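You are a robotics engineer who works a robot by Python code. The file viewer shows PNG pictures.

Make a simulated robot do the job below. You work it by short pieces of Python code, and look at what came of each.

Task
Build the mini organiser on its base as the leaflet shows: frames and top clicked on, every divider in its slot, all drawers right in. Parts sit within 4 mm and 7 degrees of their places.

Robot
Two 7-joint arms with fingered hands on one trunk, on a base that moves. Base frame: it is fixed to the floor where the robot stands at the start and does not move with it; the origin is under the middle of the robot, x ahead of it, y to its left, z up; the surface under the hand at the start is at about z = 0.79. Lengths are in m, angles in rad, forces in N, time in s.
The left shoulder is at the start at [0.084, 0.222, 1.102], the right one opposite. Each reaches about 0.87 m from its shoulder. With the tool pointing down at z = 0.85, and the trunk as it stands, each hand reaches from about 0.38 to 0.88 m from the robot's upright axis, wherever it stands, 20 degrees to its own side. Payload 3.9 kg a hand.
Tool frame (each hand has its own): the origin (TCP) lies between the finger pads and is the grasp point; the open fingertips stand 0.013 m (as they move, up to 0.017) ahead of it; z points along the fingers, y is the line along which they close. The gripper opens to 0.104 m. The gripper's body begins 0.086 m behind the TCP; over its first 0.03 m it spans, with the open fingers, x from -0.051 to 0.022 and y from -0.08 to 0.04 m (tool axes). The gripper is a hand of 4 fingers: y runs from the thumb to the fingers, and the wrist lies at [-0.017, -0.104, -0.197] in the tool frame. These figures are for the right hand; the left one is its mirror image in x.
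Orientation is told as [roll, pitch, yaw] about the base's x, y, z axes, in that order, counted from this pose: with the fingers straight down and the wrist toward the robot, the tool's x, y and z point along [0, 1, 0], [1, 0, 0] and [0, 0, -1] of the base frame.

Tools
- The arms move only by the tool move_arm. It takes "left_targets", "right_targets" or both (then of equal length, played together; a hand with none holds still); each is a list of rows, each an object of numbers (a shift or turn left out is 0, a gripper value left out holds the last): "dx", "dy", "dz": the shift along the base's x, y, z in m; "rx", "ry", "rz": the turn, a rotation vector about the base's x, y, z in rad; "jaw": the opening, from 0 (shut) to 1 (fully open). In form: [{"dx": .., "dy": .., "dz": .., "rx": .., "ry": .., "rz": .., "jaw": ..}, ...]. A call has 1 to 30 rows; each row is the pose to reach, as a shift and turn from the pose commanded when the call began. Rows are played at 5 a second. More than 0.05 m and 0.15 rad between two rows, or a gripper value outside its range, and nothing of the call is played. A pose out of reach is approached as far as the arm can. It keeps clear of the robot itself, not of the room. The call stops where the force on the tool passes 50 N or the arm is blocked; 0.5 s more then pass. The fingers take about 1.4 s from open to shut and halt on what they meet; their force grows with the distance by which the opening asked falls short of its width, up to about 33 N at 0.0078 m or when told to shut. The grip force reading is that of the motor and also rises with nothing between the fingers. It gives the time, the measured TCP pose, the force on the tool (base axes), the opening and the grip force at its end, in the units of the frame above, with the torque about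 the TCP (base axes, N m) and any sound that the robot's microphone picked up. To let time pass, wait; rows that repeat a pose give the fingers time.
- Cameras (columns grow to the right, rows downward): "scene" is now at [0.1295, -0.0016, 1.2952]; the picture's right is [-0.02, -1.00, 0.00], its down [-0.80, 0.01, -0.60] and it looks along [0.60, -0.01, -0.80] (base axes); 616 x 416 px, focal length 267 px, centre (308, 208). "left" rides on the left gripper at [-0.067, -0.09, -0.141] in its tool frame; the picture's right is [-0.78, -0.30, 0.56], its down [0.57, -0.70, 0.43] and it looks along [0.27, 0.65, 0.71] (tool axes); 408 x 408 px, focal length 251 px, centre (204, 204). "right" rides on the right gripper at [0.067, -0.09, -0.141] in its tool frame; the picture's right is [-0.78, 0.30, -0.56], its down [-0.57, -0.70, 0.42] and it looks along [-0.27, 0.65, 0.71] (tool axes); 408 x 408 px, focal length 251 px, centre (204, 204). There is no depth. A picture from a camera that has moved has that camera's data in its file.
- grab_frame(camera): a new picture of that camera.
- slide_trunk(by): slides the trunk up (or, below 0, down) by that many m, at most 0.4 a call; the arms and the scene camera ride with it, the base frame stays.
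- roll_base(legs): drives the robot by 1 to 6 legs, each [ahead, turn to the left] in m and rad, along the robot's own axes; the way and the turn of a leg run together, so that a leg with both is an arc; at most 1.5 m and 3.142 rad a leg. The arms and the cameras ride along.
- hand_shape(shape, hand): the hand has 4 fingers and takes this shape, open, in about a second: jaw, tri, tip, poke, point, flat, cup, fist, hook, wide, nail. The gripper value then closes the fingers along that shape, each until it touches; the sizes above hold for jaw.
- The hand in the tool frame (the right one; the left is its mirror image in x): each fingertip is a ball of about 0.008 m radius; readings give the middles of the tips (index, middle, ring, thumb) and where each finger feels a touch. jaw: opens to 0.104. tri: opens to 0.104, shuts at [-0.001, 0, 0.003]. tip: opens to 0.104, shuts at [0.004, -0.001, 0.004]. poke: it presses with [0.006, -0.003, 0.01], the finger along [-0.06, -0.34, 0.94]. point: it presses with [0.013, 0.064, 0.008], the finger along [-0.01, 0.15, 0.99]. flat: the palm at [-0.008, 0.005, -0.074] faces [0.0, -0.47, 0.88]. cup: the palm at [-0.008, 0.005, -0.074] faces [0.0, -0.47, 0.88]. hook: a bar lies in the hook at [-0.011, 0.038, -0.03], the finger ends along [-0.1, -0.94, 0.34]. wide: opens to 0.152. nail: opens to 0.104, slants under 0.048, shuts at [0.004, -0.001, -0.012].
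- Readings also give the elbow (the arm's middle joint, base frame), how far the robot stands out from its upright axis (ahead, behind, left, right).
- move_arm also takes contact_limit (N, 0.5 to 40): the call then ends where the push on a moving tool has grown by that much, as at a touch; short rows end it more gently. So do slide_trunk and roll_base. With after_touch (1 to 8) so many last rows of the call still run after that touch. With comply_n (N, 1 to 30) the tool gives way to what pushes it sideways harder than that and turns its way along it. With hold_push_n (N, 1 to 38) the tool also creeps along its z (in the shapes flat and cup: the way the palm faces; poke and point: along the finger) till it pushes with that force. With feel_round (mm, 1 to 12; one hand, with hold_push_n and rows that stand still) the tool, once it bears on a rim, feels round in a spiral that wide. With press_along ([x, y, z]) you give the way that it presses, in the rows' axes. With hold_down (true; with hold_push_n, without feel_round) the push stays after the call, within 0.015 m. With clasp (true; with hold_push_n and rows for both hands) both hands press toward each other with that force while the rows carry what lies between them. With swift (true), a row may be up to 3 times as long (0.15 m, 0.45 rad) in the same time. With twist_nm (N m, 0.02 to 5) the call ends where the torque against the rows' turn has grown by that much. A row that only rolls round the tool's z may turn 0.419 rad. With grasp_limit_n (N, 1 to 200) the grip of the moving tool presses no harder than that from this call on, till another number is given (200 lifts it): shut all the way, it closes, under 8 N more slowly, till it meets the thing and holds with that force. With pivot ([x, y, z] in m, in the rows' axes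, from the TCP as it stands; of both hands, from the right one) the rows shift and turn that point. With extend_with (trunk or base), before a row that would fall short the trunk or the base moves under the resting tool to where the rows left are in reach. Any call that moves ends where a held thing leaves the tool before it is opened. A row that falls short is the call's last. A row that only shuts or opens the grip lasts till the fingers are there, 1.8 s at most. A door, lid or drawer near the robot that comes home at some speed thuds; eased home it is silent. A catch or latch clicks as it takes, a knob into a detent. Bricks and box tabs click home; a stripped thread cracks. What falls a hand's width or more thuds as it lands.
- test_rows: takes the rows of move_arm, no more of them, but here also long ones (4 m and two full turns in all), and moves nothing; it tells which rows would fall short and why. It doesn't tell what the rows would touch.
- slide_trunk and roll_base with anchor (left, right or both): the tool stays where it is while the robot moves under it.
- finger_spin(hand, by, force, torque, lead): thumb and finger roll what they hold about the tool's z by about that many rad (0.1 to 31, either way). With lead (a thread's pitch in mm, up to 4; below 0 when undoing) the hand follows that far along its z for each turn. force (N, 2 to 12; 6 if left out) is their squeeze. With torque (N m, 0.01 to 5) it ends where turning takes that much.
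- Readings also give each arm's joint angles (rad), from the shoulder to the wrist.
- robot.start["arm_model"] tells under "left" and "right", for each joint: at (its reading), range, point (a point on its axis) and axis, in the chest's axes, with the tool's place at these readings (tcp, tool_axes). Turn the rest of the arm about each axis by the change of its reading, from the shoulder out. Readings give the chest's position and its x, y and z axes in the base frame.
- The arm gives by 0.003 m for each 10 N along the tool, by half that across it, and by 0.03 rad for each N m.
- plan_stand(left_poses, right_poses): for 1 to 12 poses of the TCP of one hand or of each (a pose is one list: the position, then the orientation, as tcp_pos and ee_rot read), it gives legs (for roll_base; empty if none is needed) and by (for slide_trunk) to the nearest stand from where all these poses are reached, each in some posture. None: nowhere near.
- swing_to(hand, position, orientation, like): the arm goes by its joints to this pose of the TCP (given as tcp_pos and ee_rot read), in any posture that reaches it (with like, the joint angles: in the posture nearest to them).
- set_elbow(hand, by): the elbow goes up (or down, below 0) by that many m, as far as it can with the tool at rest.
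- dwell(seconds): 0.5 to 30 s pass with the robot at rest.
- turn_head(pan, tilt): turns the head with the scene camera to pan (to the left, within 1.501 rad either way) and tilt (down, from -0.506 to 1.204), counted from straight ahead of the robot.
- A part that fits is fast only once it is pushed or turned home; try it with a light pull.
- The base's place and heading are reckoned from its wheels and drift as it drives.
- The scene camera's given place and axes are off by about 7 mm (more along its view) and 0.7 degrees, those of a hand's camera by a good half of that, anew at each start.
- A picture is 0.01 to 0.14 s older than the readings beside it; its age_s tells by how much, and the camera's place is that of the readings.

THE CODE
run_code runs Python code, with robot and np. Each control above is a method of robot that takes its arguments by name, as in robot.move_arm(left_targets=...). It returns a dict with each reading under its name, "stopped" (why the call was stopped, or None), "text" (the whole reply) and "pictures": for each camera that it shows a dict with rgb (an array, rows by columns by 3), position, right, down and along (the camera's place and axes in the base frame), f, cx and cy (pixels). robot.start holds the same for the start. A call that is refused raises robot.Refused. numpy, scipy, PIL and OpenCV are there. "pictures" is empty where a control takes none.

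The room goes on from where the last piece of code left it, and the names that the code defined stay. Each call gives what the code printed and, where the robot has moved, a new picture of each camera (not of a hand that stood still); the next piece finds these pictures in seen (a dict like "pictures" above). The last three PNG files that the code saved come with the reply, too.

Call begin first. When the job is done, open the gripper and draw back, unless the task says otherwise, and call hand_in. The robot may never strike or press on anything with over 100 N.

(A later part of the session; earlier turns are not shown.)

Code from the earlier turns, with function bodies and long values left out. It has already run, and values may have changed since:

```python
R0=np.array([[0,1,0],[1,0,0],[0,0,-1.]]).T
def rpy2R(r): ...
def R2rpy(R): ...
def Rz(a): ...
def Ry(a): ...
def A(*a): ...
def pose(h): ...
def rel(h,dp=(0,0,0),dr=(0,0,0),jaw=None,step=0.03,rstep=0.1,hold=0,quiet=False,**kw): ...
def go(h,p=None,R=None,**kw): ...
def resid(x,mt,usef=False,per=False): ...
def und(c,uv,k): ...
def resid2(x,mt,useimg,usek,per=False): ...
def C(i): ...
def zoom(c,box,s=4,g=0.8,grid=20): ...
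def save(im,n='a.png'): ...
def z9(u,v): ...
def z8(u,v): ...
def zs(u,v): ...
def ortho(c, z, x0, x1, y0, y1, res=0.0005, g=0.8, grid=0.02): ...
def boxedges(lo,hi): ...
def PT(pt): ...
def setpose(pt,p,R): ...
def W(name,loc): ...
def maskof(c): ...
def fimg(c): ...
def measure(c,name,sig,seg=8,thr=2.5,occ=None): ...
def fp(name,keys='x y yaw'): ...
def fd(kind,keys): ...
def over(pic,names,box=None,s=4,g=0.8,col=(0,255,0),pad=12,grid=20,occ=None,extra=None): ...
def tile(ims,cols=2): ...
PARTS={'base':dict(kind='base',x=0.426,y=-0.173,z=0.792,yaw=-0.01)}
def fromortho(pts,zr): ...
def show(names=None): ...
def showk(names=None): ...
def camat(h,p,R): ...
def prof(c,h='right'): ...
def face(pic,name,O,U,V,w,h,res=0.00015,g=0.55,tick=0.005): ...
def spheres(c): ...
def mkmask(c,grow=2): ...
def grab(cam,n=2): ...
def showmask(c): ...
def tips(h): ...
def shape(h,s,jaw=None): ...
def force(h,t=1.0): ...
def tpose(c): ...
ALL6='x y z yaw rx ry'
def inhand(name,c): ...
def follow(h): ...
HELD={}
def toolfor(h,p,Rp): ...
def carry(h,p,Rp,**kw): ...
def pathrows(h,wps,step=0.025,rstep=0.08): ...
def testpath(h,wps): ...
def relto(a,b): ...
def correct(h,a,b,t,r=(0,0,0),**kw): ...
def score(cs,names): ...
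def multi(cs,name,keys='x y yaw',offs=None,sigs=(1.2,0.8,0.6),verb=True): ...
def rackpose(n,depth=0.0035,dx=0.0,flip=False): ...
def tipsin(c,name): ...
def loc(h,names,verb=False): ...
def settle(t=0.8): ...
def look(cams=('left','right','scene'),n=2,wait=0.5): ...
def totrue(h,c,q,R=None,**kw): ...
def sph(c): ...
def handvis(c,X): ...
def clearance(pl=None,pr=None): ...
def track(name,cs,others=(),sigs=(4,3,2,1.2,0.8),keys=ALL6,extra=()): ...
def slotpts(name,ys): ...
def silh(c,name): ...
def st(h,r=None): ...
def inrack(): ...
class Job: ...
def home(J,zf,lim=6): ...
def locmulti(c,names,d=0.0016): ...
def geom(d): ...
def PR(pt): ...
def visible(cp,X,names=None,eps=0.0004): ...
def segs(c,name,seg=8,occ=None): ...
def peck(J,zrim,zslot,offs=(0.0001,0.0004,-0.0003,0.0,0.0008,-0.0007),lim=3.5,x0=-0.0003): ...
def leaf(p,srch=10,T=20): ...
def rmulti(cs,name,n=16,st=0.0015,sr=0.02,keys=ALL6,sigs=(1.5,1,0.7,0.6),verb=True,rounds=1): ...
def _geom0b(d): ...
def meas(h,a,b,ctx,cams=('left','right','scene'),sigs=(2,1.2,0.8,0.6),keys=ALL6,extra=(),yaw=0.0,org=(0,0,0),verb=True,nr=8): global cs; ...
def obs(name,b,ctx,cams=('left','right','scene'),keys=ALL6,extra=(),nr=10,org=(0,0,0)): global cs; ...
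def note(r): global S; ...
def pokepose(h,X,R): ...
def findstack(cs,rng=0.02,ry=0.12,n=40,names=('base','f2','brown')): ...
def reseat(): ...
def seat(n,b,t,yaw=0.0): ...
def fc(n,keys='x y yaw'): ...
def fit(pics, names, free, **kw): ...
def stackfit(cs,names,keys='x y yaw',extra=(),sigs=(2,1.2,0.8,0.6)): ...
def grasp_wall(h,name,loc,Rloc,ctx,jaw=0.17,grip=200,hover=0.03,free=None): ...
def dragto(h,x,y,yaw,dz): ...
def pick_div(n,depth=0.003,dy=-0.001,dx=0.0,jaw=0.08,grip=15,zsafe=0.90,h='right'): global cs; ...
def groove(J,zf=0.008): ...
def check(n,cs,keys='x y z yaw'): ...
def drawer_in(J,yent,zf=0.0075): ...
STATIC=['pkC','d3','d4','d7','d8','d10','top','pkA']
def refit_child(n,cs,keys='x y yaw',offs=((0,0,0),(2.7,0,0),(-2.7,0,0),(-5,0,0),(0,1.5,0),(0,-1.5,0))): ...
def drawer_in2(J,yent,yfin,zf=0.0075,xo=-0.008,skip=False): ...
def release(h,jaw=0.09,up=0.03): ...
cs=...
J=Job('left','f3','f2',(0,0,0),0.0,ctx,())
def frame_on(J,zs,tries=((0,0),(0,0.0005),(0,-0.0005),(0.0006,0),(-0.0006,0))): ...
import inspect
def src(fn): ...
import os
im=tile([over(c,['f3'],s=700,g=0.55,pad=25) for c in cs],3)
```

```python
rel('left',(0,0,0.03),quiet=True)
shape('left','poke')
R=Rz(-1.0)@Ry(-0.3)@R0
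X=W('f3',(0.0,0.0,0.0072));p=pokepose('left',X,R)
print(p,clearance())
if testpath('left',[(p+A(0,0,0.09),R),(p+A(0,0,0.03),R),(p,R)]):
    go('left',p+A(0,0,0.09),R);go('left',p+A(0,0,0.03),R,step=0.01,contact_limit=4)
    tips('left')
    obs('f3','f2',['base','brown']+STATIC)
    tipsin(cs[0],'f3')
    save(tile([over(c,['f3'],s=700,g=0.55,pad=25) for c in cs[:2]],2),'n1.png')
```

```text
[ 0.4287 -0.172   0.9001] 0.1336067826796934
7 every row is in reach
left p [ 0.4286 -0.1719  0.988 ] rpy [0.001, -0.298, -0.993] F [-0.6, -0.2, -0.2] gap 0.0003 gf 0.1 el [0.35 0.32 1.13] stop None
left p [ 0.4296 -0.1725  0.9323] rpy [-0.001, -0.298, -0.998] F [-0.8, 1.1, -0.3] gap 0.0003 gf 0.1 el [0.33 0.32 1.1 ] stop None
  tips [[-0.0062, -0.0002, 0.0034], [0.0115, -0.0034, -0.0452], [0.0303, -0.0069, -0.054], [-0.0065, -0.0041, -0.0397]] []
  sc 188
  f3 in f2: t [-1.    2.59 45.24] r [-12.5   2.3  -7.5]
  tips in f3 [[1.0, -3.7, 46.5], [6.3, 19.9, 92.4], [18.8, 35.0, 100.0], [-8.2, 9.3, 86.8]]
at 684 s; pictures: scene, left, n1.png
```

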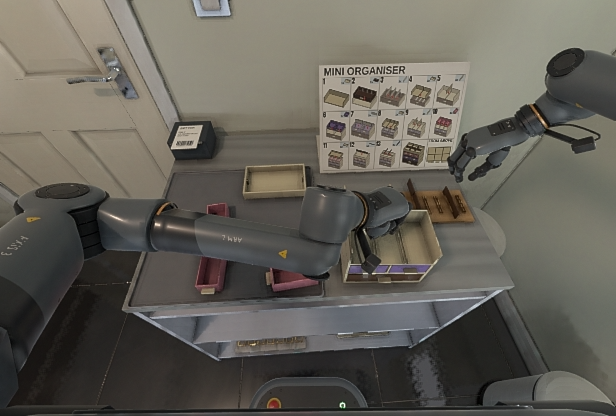

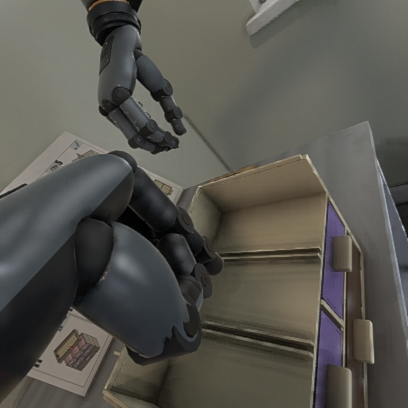

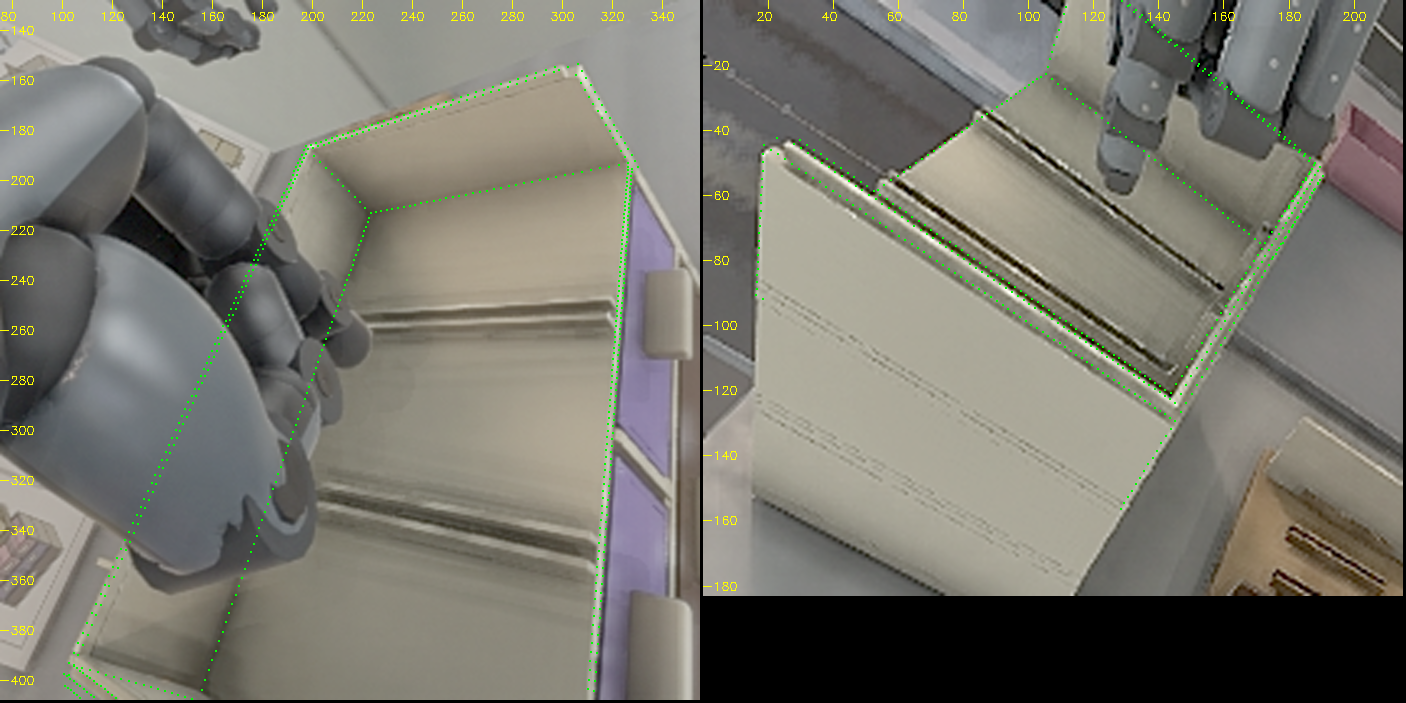

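```python
rel('left',(0,0.002,-0.022),step=0.005,contact_limit=3)
r=rel('left',(0,0,-0.014),step=0.001,contact_limit=3)
print(r['text'])
force('left')
```

```text
left p [ 0.4293 -0.1723  0.91  ] rpy [-0.001, -0.298, -0.998] F [-0.4, -0.1, 0.5] gap 0.0003 gf 0.0 el [0.33 0.32 1.09] stop None
   SOUND>> 689.2 heard: snap
left p [ 0.4298 -0.171   0.8993] rpy [-0.001, -0.3, -0.998] F [0.4, 0.0, 2.9] gap 0.0003 gf 0.1 el [0.33 0.32 1.08] stop stopped in row 14 (left hand): the force on the tool changed by as much as 
   >> heard: snap
clock: 689.2
left_tcp_pos: [0.4298, -0.171, 0.8993]
left_ee_rot: [-0.001, -0.3, -0.998]
left_ft_force: [0.4, 0.0, 2.9]
left_ft_torque: [0.0, 0.04, 0.0]
left_finger_gap: 0.0003
left_grip_force: 0.1
left_shape: poke
left_fingertips: [[-0.0062, -0.0002, 0.0034], [0.0115, -0.0034, -0.0452], [0.0303, -0.0069, -0.054], [-0.0064, -0.0035, -0.0398]]
left_touch: [[-0.0117, 0.003, 0.0123], -, -, -]
left_joint angles: [0.976, 0.583, -1.492, 2.019, 0.178, -0.775, 1.073]
left_elbow: [0.326, 0.3172, 1.0786]
right_tcp_pos: [0.5565, -0.368, 0.9553]
right_ee_rot: [0.004, -0.005, 1.449]
right_ft_force: [-0.6, 1.2, -0.2]
right_ft_torque: [0.0, 0.03, 0.02]
right_finger_gap: 0.0122
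right_grip_force: 0.0
right_shape: tri
right_fingertips: [[0.0075, 0.0142, 0.0038], [-0.0107, 0.0143, 0.004], [-0.03, -0.0068, -0.054], [-0.0003, -0.0146, 0.0026]]
right_joint angles: [1.059, 1.45, -1.147, 1.47, 2.307, -1.23, -1.358]
right_elbow: [0.2193, -0.4792, 1.2369]
left joints allow a turn about the tool's z of: [1.92, -1.745]
trunk travel left (down, up): [-0.659, 0.281]
robot x, y, heading: [0.0025, 0.0022, 0.0]
stands out: [0.607, 0.235, 0.38, 0.545]
chest position: [-0.0005, -0.0004, 1.2068]
chest axes: [[1.0, 0.0001, 0.0], [-0.0001, 1.0, 0.0001], [0.0, -0.0001, 1.0]]
head pan, tilt: [0.0, 0.92]
heard: snap
stopped in row 14 (left hand): the force on the tool changed by as much as was asked; the commanded pose now lies on the row's line, as far along as the tool got
  dwell left F [1.6, -0.8, 3.4] T [-0.06, 0.03, 0.03]
at 690 s; pictures: scene, left
```

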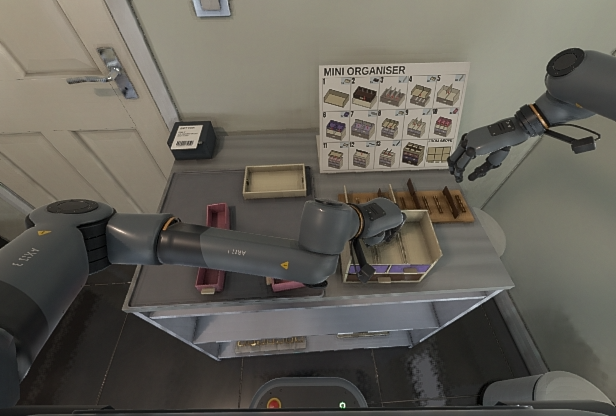

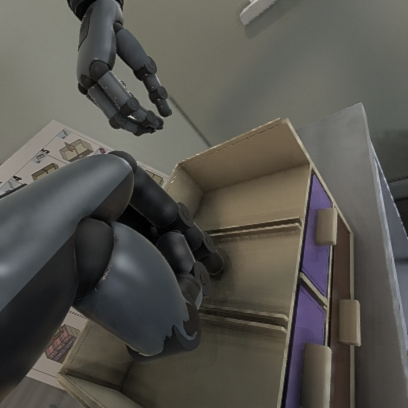

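```python
rel('left',(0,0,0.01),step=0.003,quiet=True);rel('left',(0,0,0.06),step=0.02,quiet=True)
seat('f3','f2',(0,0,0.0463))
Ro=rpy2R([0,0,-0.9])
go('left',A(0.45,-0.08,1.0),Ro)
shape('left','tri',0.1)
go('left',A(0.46,-0.03,0.975),Ro)
cs=look()
for c in cs[:2]: locmulti(c,['base','f2','f3']+STATIC)
stackfit(cs,['base','f2','f3']);show(['base'])
check('f3',cs,ALL6);reseat()
ims=[face(cs[0],'f3',(0.06,0.0905,0.055),(-1,0,0),(0,0,-1),0.12,0.115,res=0.0002),face(cs[1],'f3',(-0.06,-0.0905,0.055),(1,0,0),(0,0,-1),0.12,0.115,res=0.0002)]
save(tile(ims,2),'n2.png')
```

```text
left p [ 0.4478 -0.0789  0.9985] rpy [-0.002, -0.008, -0.905] F [-0.4, -0.1, 0.2] gap 0.0003 gf 0.1 el [0.34 0.36 1.2 ] stop None
left p [ 0.4612 -0.0303  0.9759] rpy [0.003, 0.0, -0.905] F [-0.2, 0.1, 0.1] gap 0.0107 gf 0.0 el [0.31 0.4  1.2 ] stop None
segs 1050 / 1020 med |r| 0.24 x=423.9(0.1) y=-176.3(0.1) yaw=-0.1(0.9)
base x=423.9 y=-176.3 z=790.4 yaw=-0.1 rx=0.0 ry=0.0
segs 439 / 464 med |r| 0.22 x=424.0(0.1) y=-176.1(0.1) z=883.1(0.1) yaw=-0.2(1.0) rx=2.6(1.2) ry=-2.4(2.2)
  f3 in f2: t [ 0.05  0.19 46.39] r [ 2.6 -2.4 -0.1]
at 699 s; pictures: scene, left, n2.png
```

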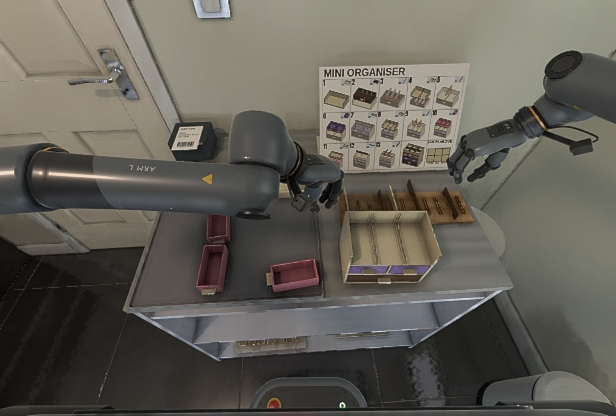

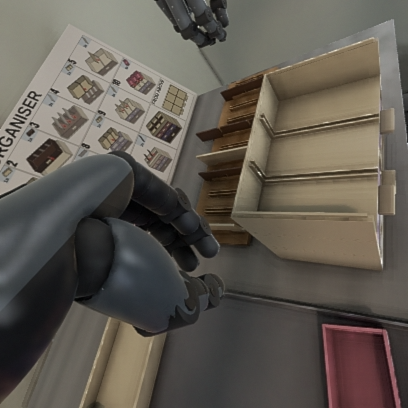

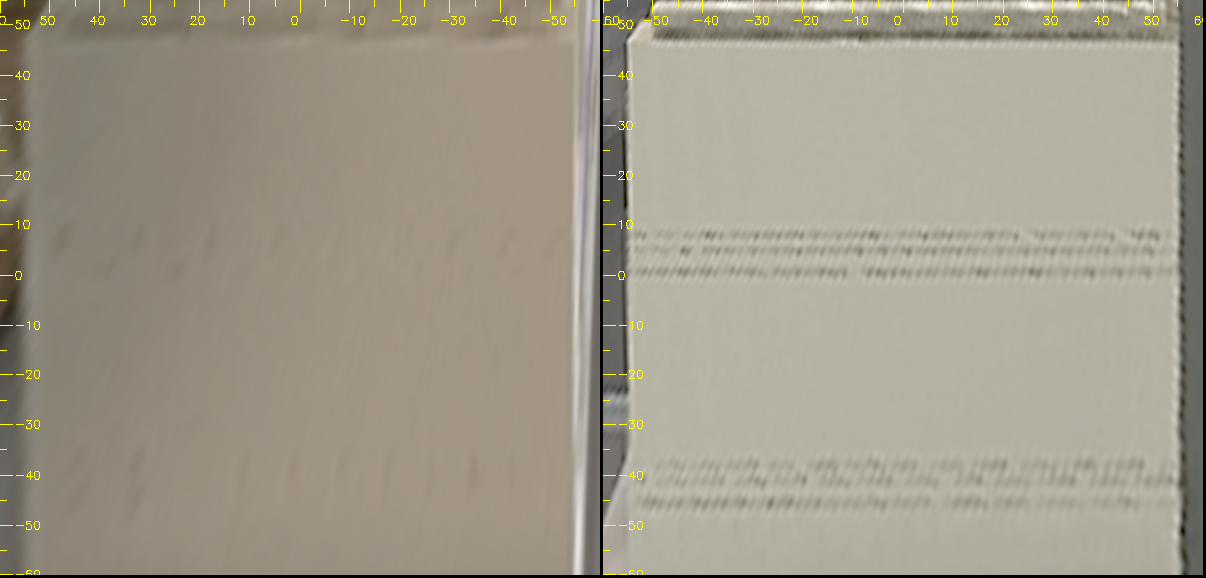

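```python
ims=[face(c,'f3',(0.06,0.05,0.0123),(0,-1,0),(-1,0,0),0.10,0.12,res=0.00016) for c in cs]
save(tile(ims,3),'n3.png')
```

```text
at 699 s; pictures: n3.png
```

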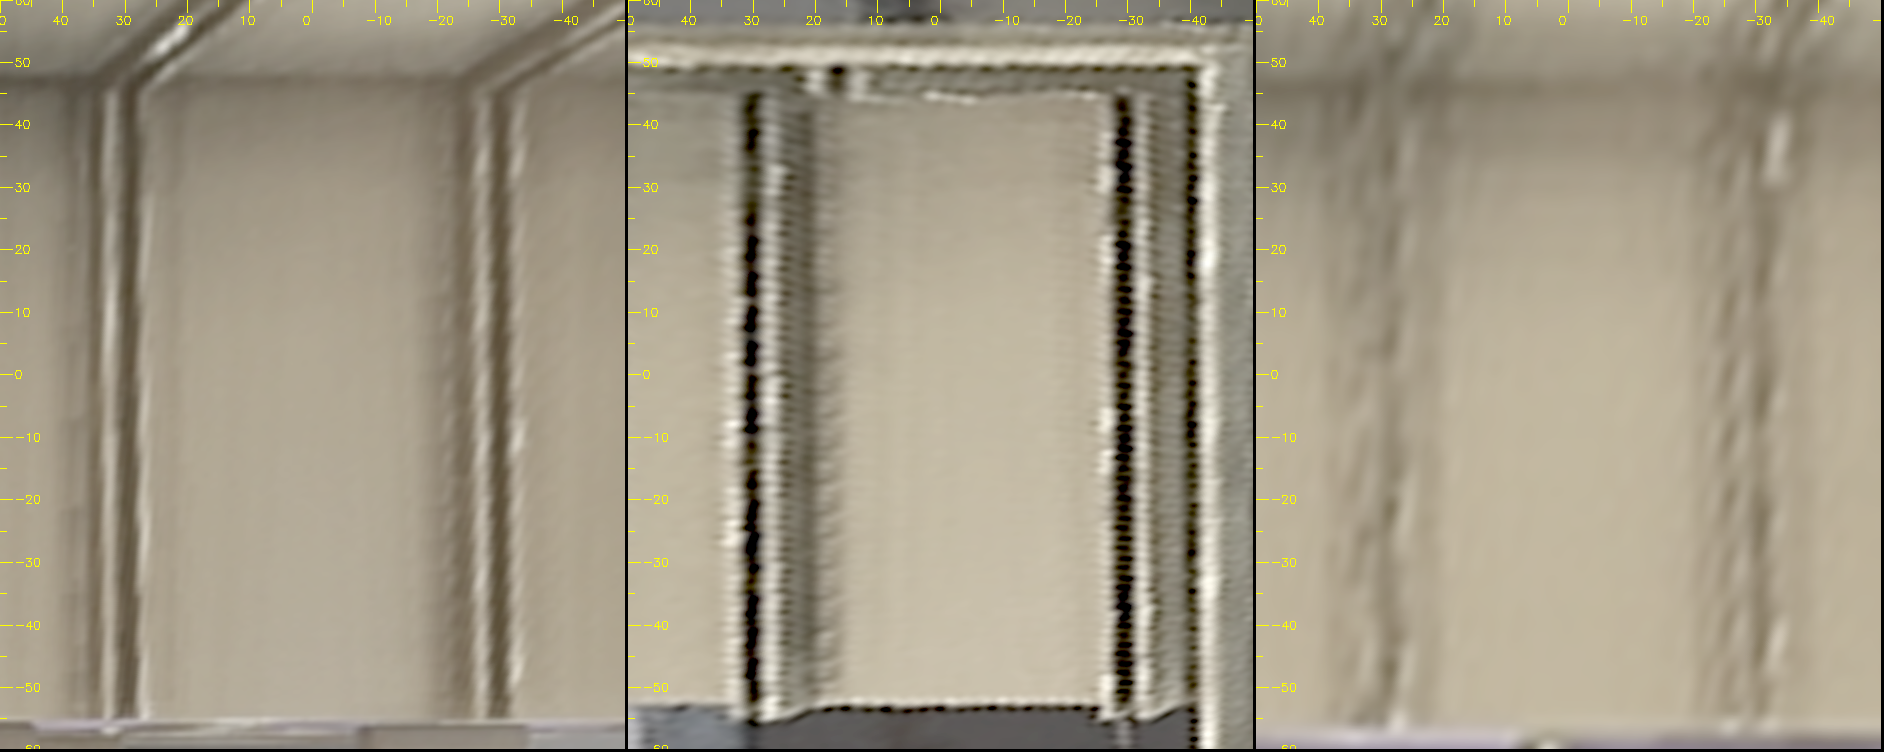

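```python
go('left',A(0.45,0.03,0.98),Ro,quiet=True)
q,R=rackpose('d1');print(q,clearance(None,(q+A(0,0,0.14),R)),clearance(None,(q,R)))
ok=testpath('right',[(A(q[0],q[1],0.955),R),(q,R)])
if ok:
    print(pick_div('d1',zsafe=0.93))
    cs=look();save(tile([over(c,['d1'],s=700,g=0.55,pad=40) for c in cs[1:2]],2),'n4.png')
```

```text
[ 0.5824 -0.1131  0.8358] 0.10980363409335947 0.13719244312462264
7 every row is in reach
segs 74 / 81 med |r| 0.14 rx=-91.5(14.5)
right p [ 0.5836 -0.1095  0.8395] rpy [-0.009, -0.004, 1.6] F [-0.1, 0.7, 0.8] gap 0.0079 gf 0.0 el [ 0.32 -0.38  1.15] stop None
  tips [[0.007, 0.0057, 0.004], [-0.0109, 0.0057, 0.003], [-0.0307, -0.0072, -0.0574], [-0.001, -0.0078, 0.0017]] [('right_touch', [[0.007, 0.0007, 0.0033], [-0.011, 0.0008, 0.0028], None, [-0.0001, -0.0025, 0.0028]])]
  in hand [ 2.  -5.3 38.5] [  -67.    81. -1566.]
right p [ 0.5829 -0.1092  0.8549] rpy [-0.009, -0.004, 1.6] F [0.5, 0.3, 0.7] gap 0.0 gf 15.3 el [ 0.32 -0.39  1.17] stop None
True
at 712 s; pictures: scene, right, left, n4.png
```

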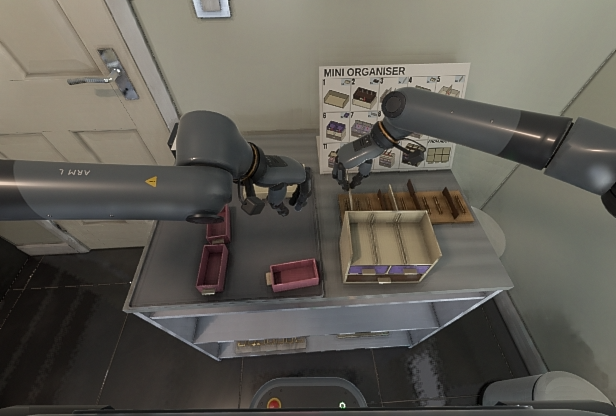

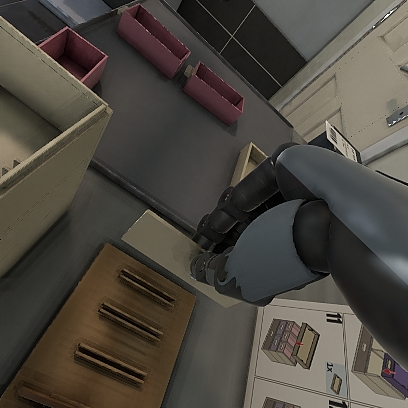

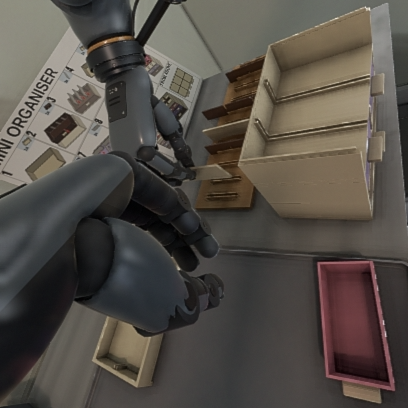

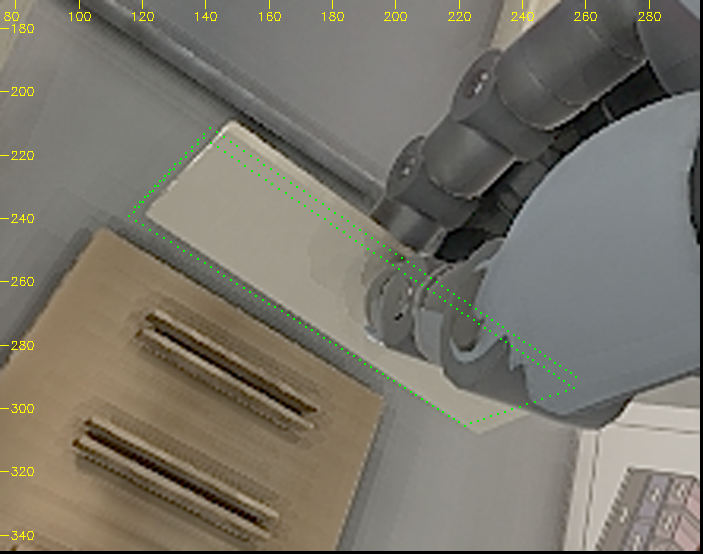

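```python
p,R=pose('right');go('right',A(p[0],p[1]-0.03,0.995),R,quiet=True);follow('right')
ctx=['base','f2']+STATIC
J=Job('right','d1','f3',(-0.0027,0.0297,0),0.0,ctx)
cs=look();follow('right')
for c in cs[:2]: locmulti(c,['f3']+ctx)
rmulti(cs,'d1',n=20,st=0.003,sr=0.03,sigs=(4,2.5,1.5,0.8,0.6),rounds=2);inhand('d1',cs[1]);relto('d1','f3')
J.show('n5.png',n=3)
```

```text
rmulti d1 [(43, (0.0, 0.0, 0.0)), (43, (0.0, 0.0, -0.0)), (43, (0.0, 0.0, -0.0)), (43, (0.0, 0.0, -0.0)), (43, (0.0, 0.0, -0.0))]
  in hand [ 0.8 -6.9 35.2] [  -99.   117. -1590.]
  d1 in f3: t [157.28  30.43  76.47] r [-136.9    0.6    7.3]
at 713 s; pictures: scene, right, n5.png
```

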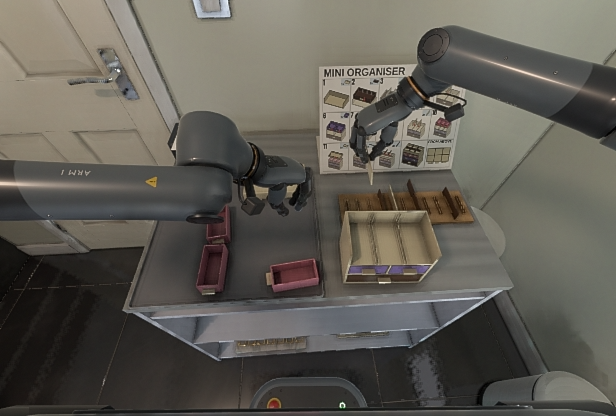

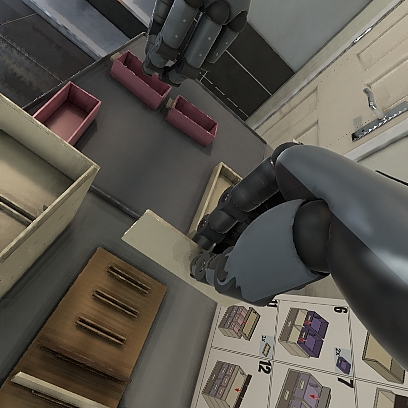

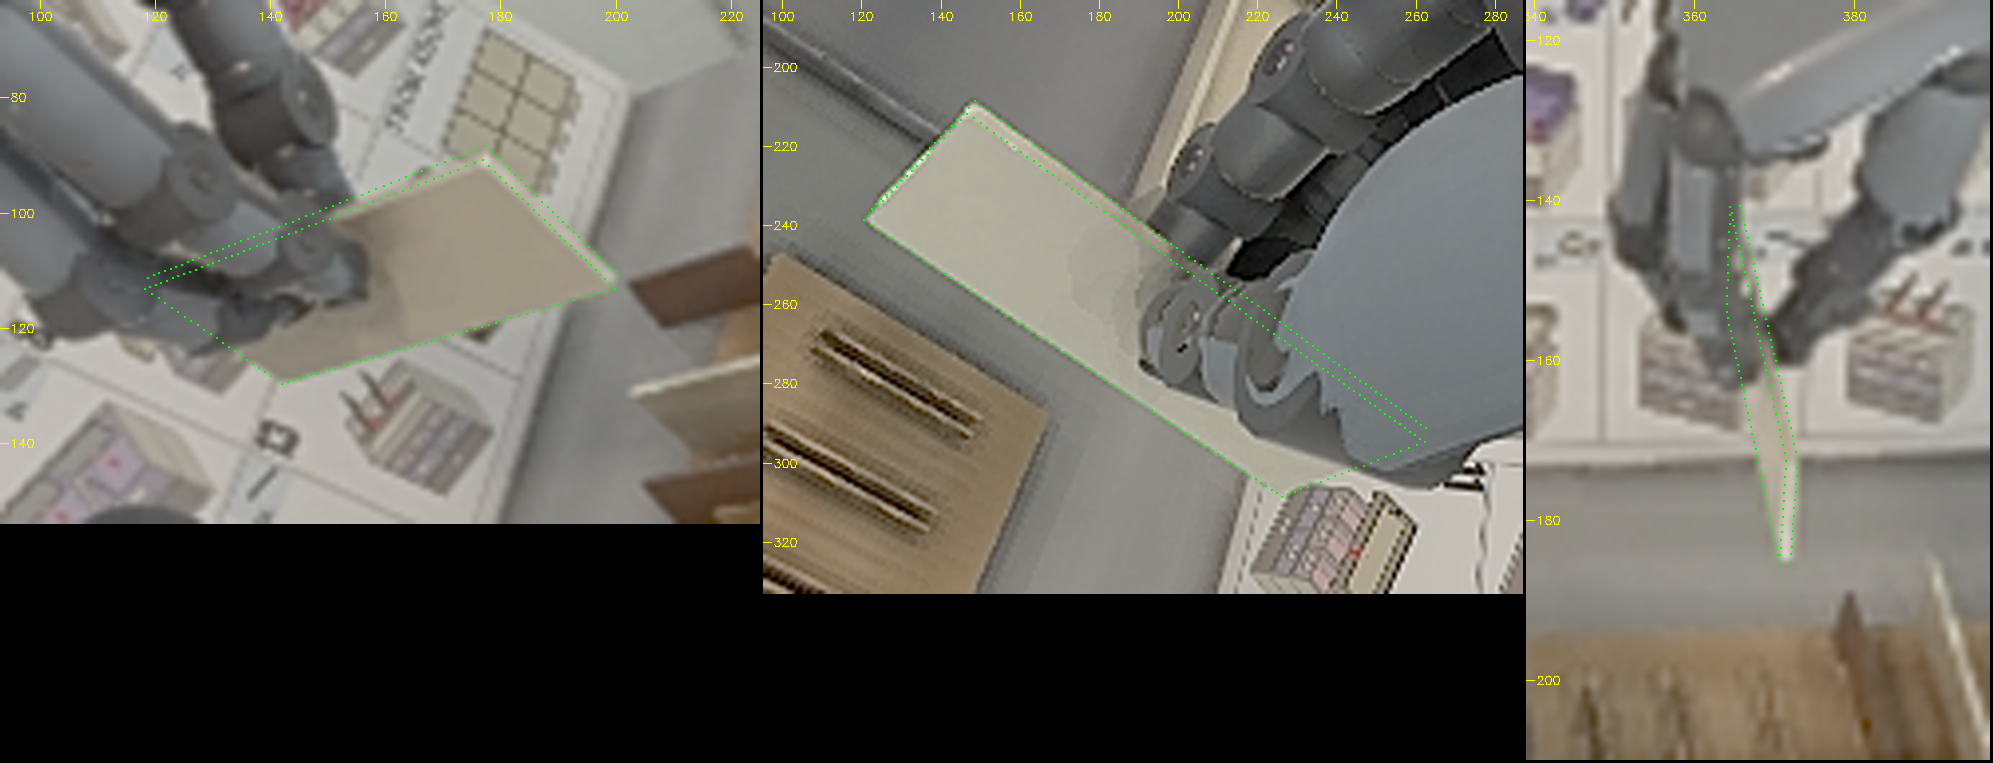

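```python
pt,R=toolfor('right',W('f3',J.org+A(-0.001,0,0.064)),PR(PARTS['f3']))
pl=A(0.46,0.005,0.98);print(pt,R2rpy(R),clearance((pl,Ro),(pt,R)))
if testpath('right',[(pt,R),(pt-A(0,0,0.06),R)]):
    J.carry((-0.001,0,0.064))
    go('left',pl,Ro,quiet=True)
    J.m();J.to((-0.001,0,0.056));J.m();J.show('n6.png',both=True,n=2,size=900)
```

```text
[ 0.4206 -0.1446  0.9828] [-0.0125 -0.137   1.5938] 0.07849989024943811
4 every row is in reach
right p [ 0.4203 -0.1428  0.9824] rpy [-0.004, -0.135, 1.595] F [0.3, 0.4, 0.3] gap 0.0 gf 15.1 el [ 0.18 -0.49  1.26] stop None
  d1/f3 t [-1.73  2.68 62.51] r [-8. -1. -3.] | hand [ 0.5 -6.5 35.6] | sc 55/73 F [0.44, 0.1, -0.27]
  d1/f3 t [-1.    0.43 55.54] r [ 1. -0. -3.] | hand [ 0.3 -6.5 35.8] | sc 55/72 F [-0.26, 0.08, 0.44]
at 718 s; pictures: scene, right, left, n6.png
```

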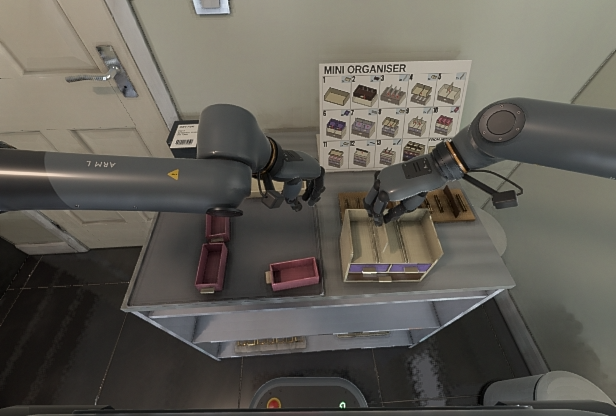

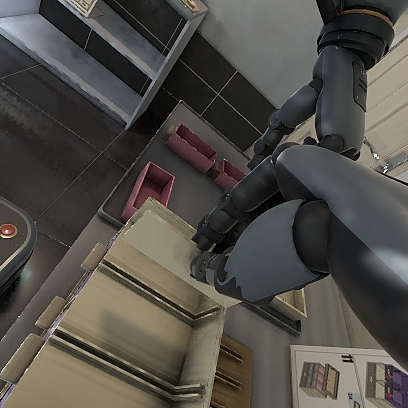

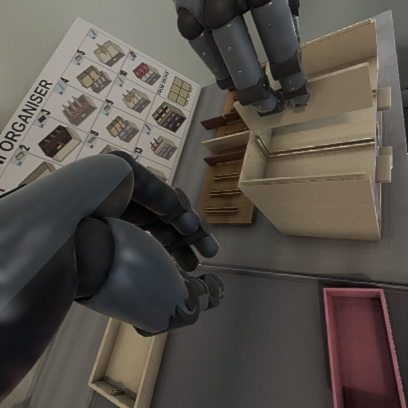

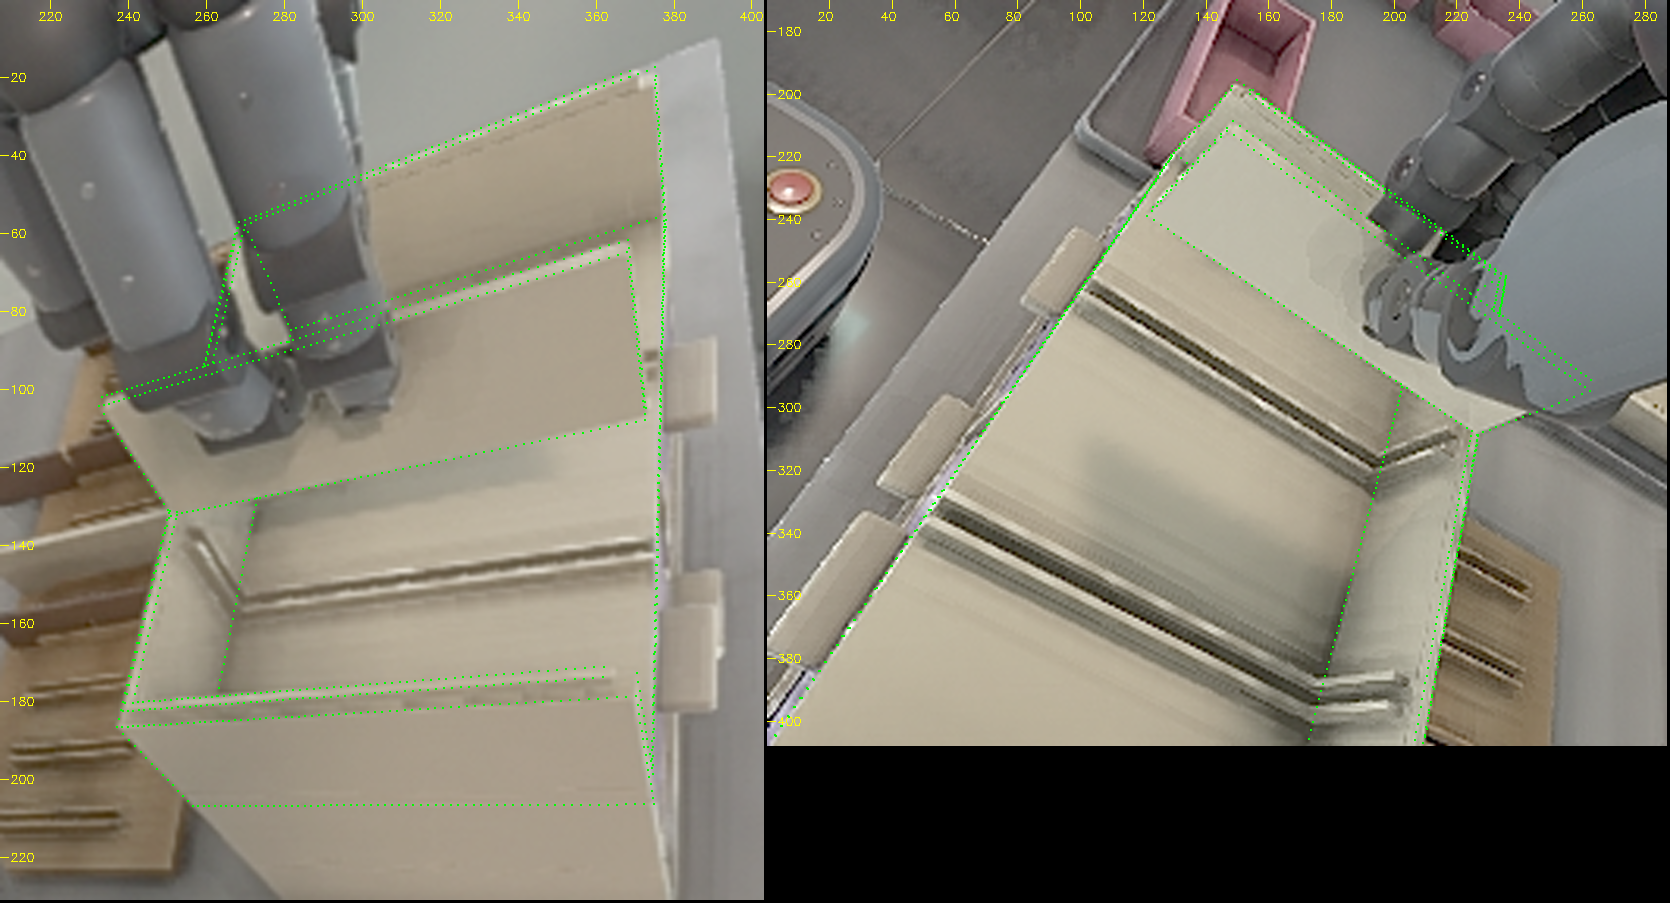

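```python
J.to((-0.001,0,0.0475),contact_limit=2.5,step=0.002);J.m()
for k in range(2):
    if abs(J.t[1])>0.0005 or abs(J.t[0]+0.001)>0.0007: J.to((-0.001,0,0.0475));J.m()
res=rel('right',(0,0,0.037-J.t[2]),contact_limit=2.5,step=0.001);J.m();J.show('n7.png',n=2,size=800)
```

```text
d1/f3 t [-0.85 -0.35 47.94] r [  5.  -1. -24.] | hand [ 1.  -6.4 35.6] | sc 45/67 F [0.0, 0.18, -0.04]
right p [ 0.4227 -0.1451  0.9602] rpy [-0.009, -0.143, 1.595] F [-0.1, -0.4, 1.6] gap 0.0 gf 15.0 el [ 0.19 -0.49  1.25] stop stopped in row 11 (right hand): the force on the tool changed by as much as
  d1/f3 t [ 1.54 -0.27 39.82] r [ 13. -91. -56.] | hand [-2.2 -6.  36. ] | sc 51/70 F [-0.52, 0.09, 1.58]
at 723 s; pictures: scene, right, n7.png
```

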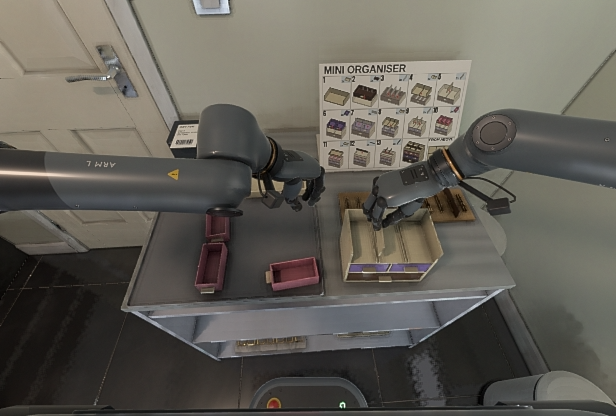

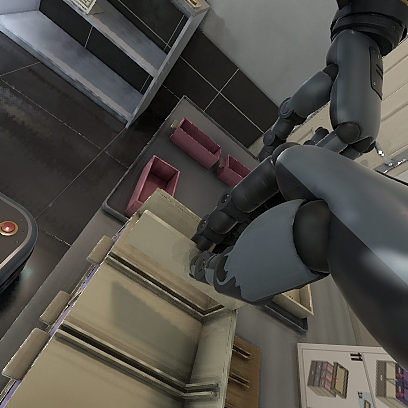

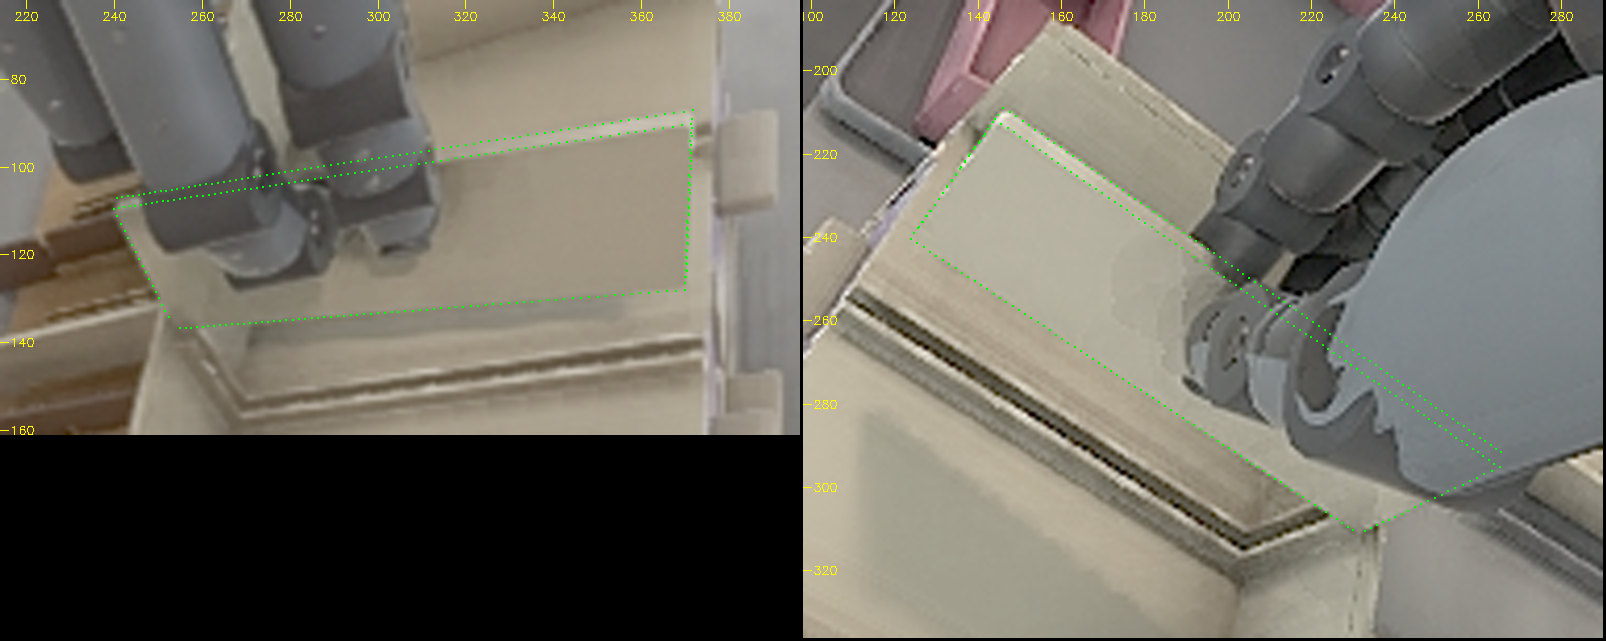

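```python
rel('right',(0,0,0.012),step=0.003,quiet=True);tips('right');J.m()
J.to((-0.0015,0,0.052));J.m()
J.to((-0.0015,0,0.0485));J.m();tips('right');J.m()
J.show('n8.png',n=2,size=800)
```

```text
tips [[0.0077, 0.0057, 0.0034], [-0.0113, 0.0059, 0.0046], [-0.03, -0.0044, -0.0645], [-0.0007, -0.0079, 0.0031]] [('right_touch', [[0.0078, 0.001, 0.0041], [-0.0115, 0.0006, 0.0026], None, [0.0, -0.0025, 0.0028]])]
  d1/f3 t [ 0.49  0.03 51.85] r [ -1. -29. -39.] | hand [-0.5 -6.1 35.6] | sc 50/69 F [0.22, -0.01, -0.21]
  d1/f3 t [-1.32 -0.21 51.69] r [ 11. -11.   6.] | hand [-0.6 -6.  36.2] | sc 47/64 F [0.21, -0.23, 0.14]
  d1/f3 t [-2.06  0.19 48.35] r [-1. -3.  7.] | hand [ 0.5 -5.4 37.1] | sc 48/64 F [-0.09, -0.07, -0.33]
  tips [[0.0077, 0.0057, 0.0034], [-0.0113, 0.0059, 0.0046], [-0.03, -0.0044, -0.0645], [-0.0007, -0.0079, 0.0031]] [('right_touch', [[0.0079, 0.0013, 0.0035], [-0.011, -0.0005, 0.003], None, [0.0, -0.0008, 0.0026]])]
  d1/f3 t [-2.08  0.05 48.42] r [-2.  2. 32.] | hand [ 0.6 -5.4 37.2] | sc 46/61 F [-0.09, -0.01, 0.09]
at 727 s; pictures: scene, right, n8.png
```

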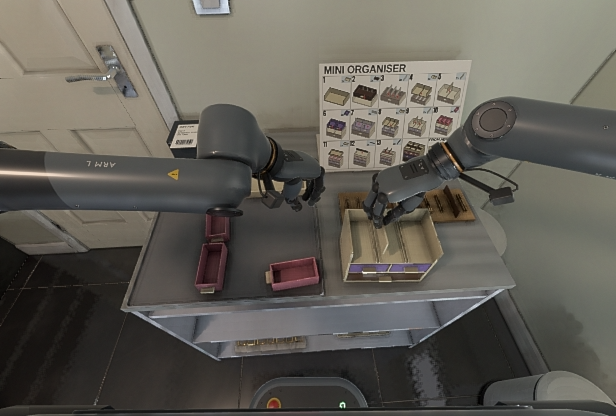

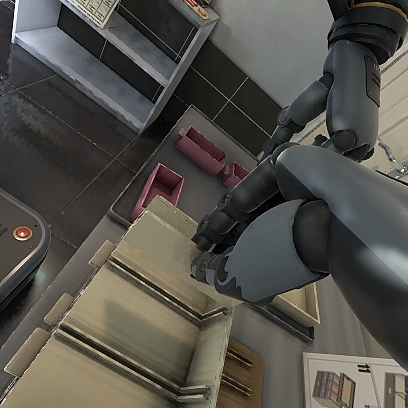

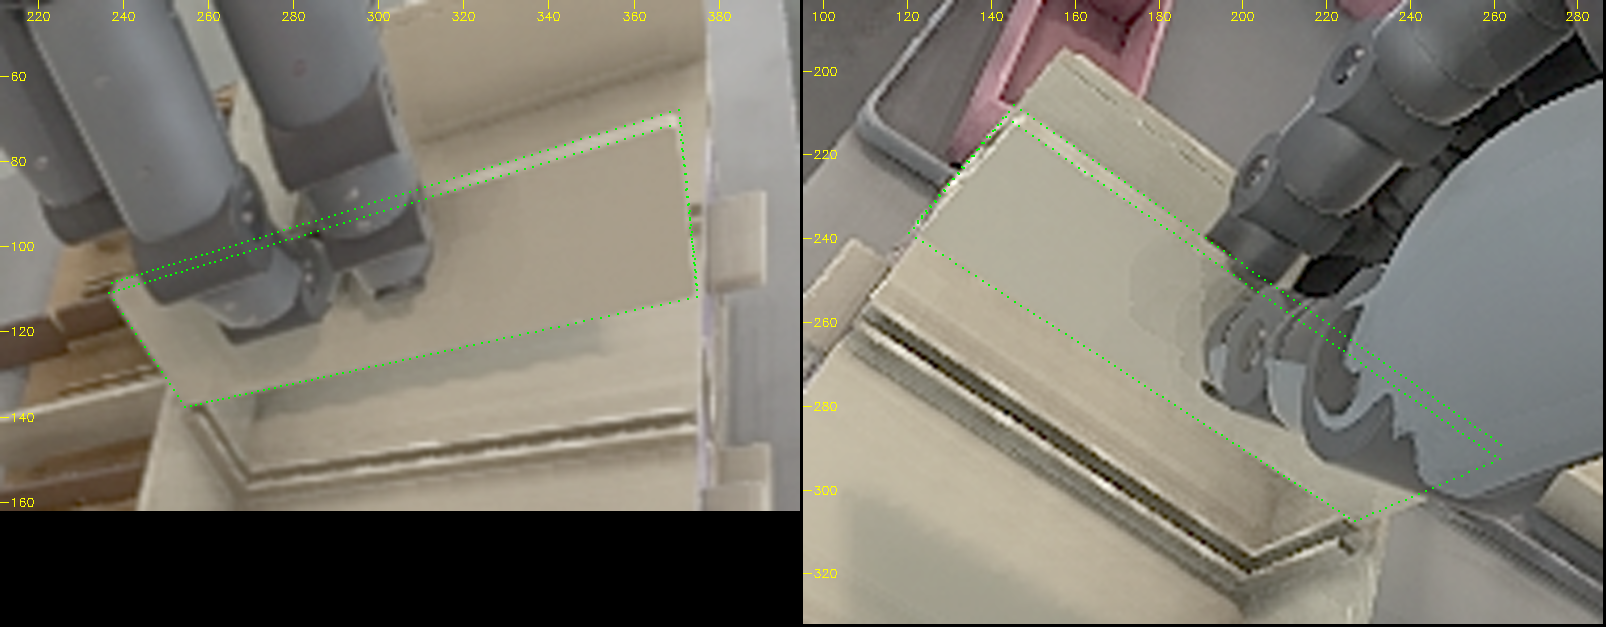

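```python
ims=[];ims2=[]
for i in range(4):
    settle(0.5);c=grab('left',1);c2=grab('right',1)
    ims.append(zoom(c,(340,55,390,125),s=8,g=0.6,grid=10));ims2.append(zoom(c2,(110,190,160,260),s=8,g=0.6,grid=10));tips('right')
save(tile(ims+ims2,4),'n9.png')
```

```text
tips [[0.0077, 0.0057, 0.0034], [-0.0113, 0.0059, 0.0046], [-0.03, -0.0044, -0.0645], [-0.0015, -0.0079, 0.0023]] [('right_touch', [[0.0076, 0.0009, 0.0038], [-0.0116, 0.0005, 0.0031], None, [-0.0019, -0.0026, 0.0024]])]
  tips [[0.0077, 0.0057, 0.0034], [-0.0113, 0.0059, 0.0046], [-0.03, -0.0044, -0.0645], [-0.0015, -0.0079, 0.0023]] [('right_touch', [[0.007, 0.0002, 0.0041], [-0.0115, -0.0001, 0.0031], None, [-0.0016, -0.002, 0.0029]])]
  tips [[0.0077, 0.0057, 0.0034], [-0.0113, 0.0059, 0.0046], [-0.03, -0.0044, -0.0645], [-0.0015, -0.0079, 0.0023]] [('right_touch', [[0.007, 0.001, 0.0036], [-0.0109, 0.0006, 0.0031], None, [-0.0012, -0.0024, 0.0028]])]
  tips [[0.0077, 0.0057, 0.0034], [-0.0113, 0.0059, 0.0046], [-0.03, -0.0044, -0.0645], [-0.0015, -0.0079, 0.0023]] [('right_touch', [[0.007, 0.0008, 0.0044], [-0.0109, -0.0006, 0.0032], None, [-0.0016, -0.0022, 0.0032]])]
at 730 s; pictures: scene, n9.png
```

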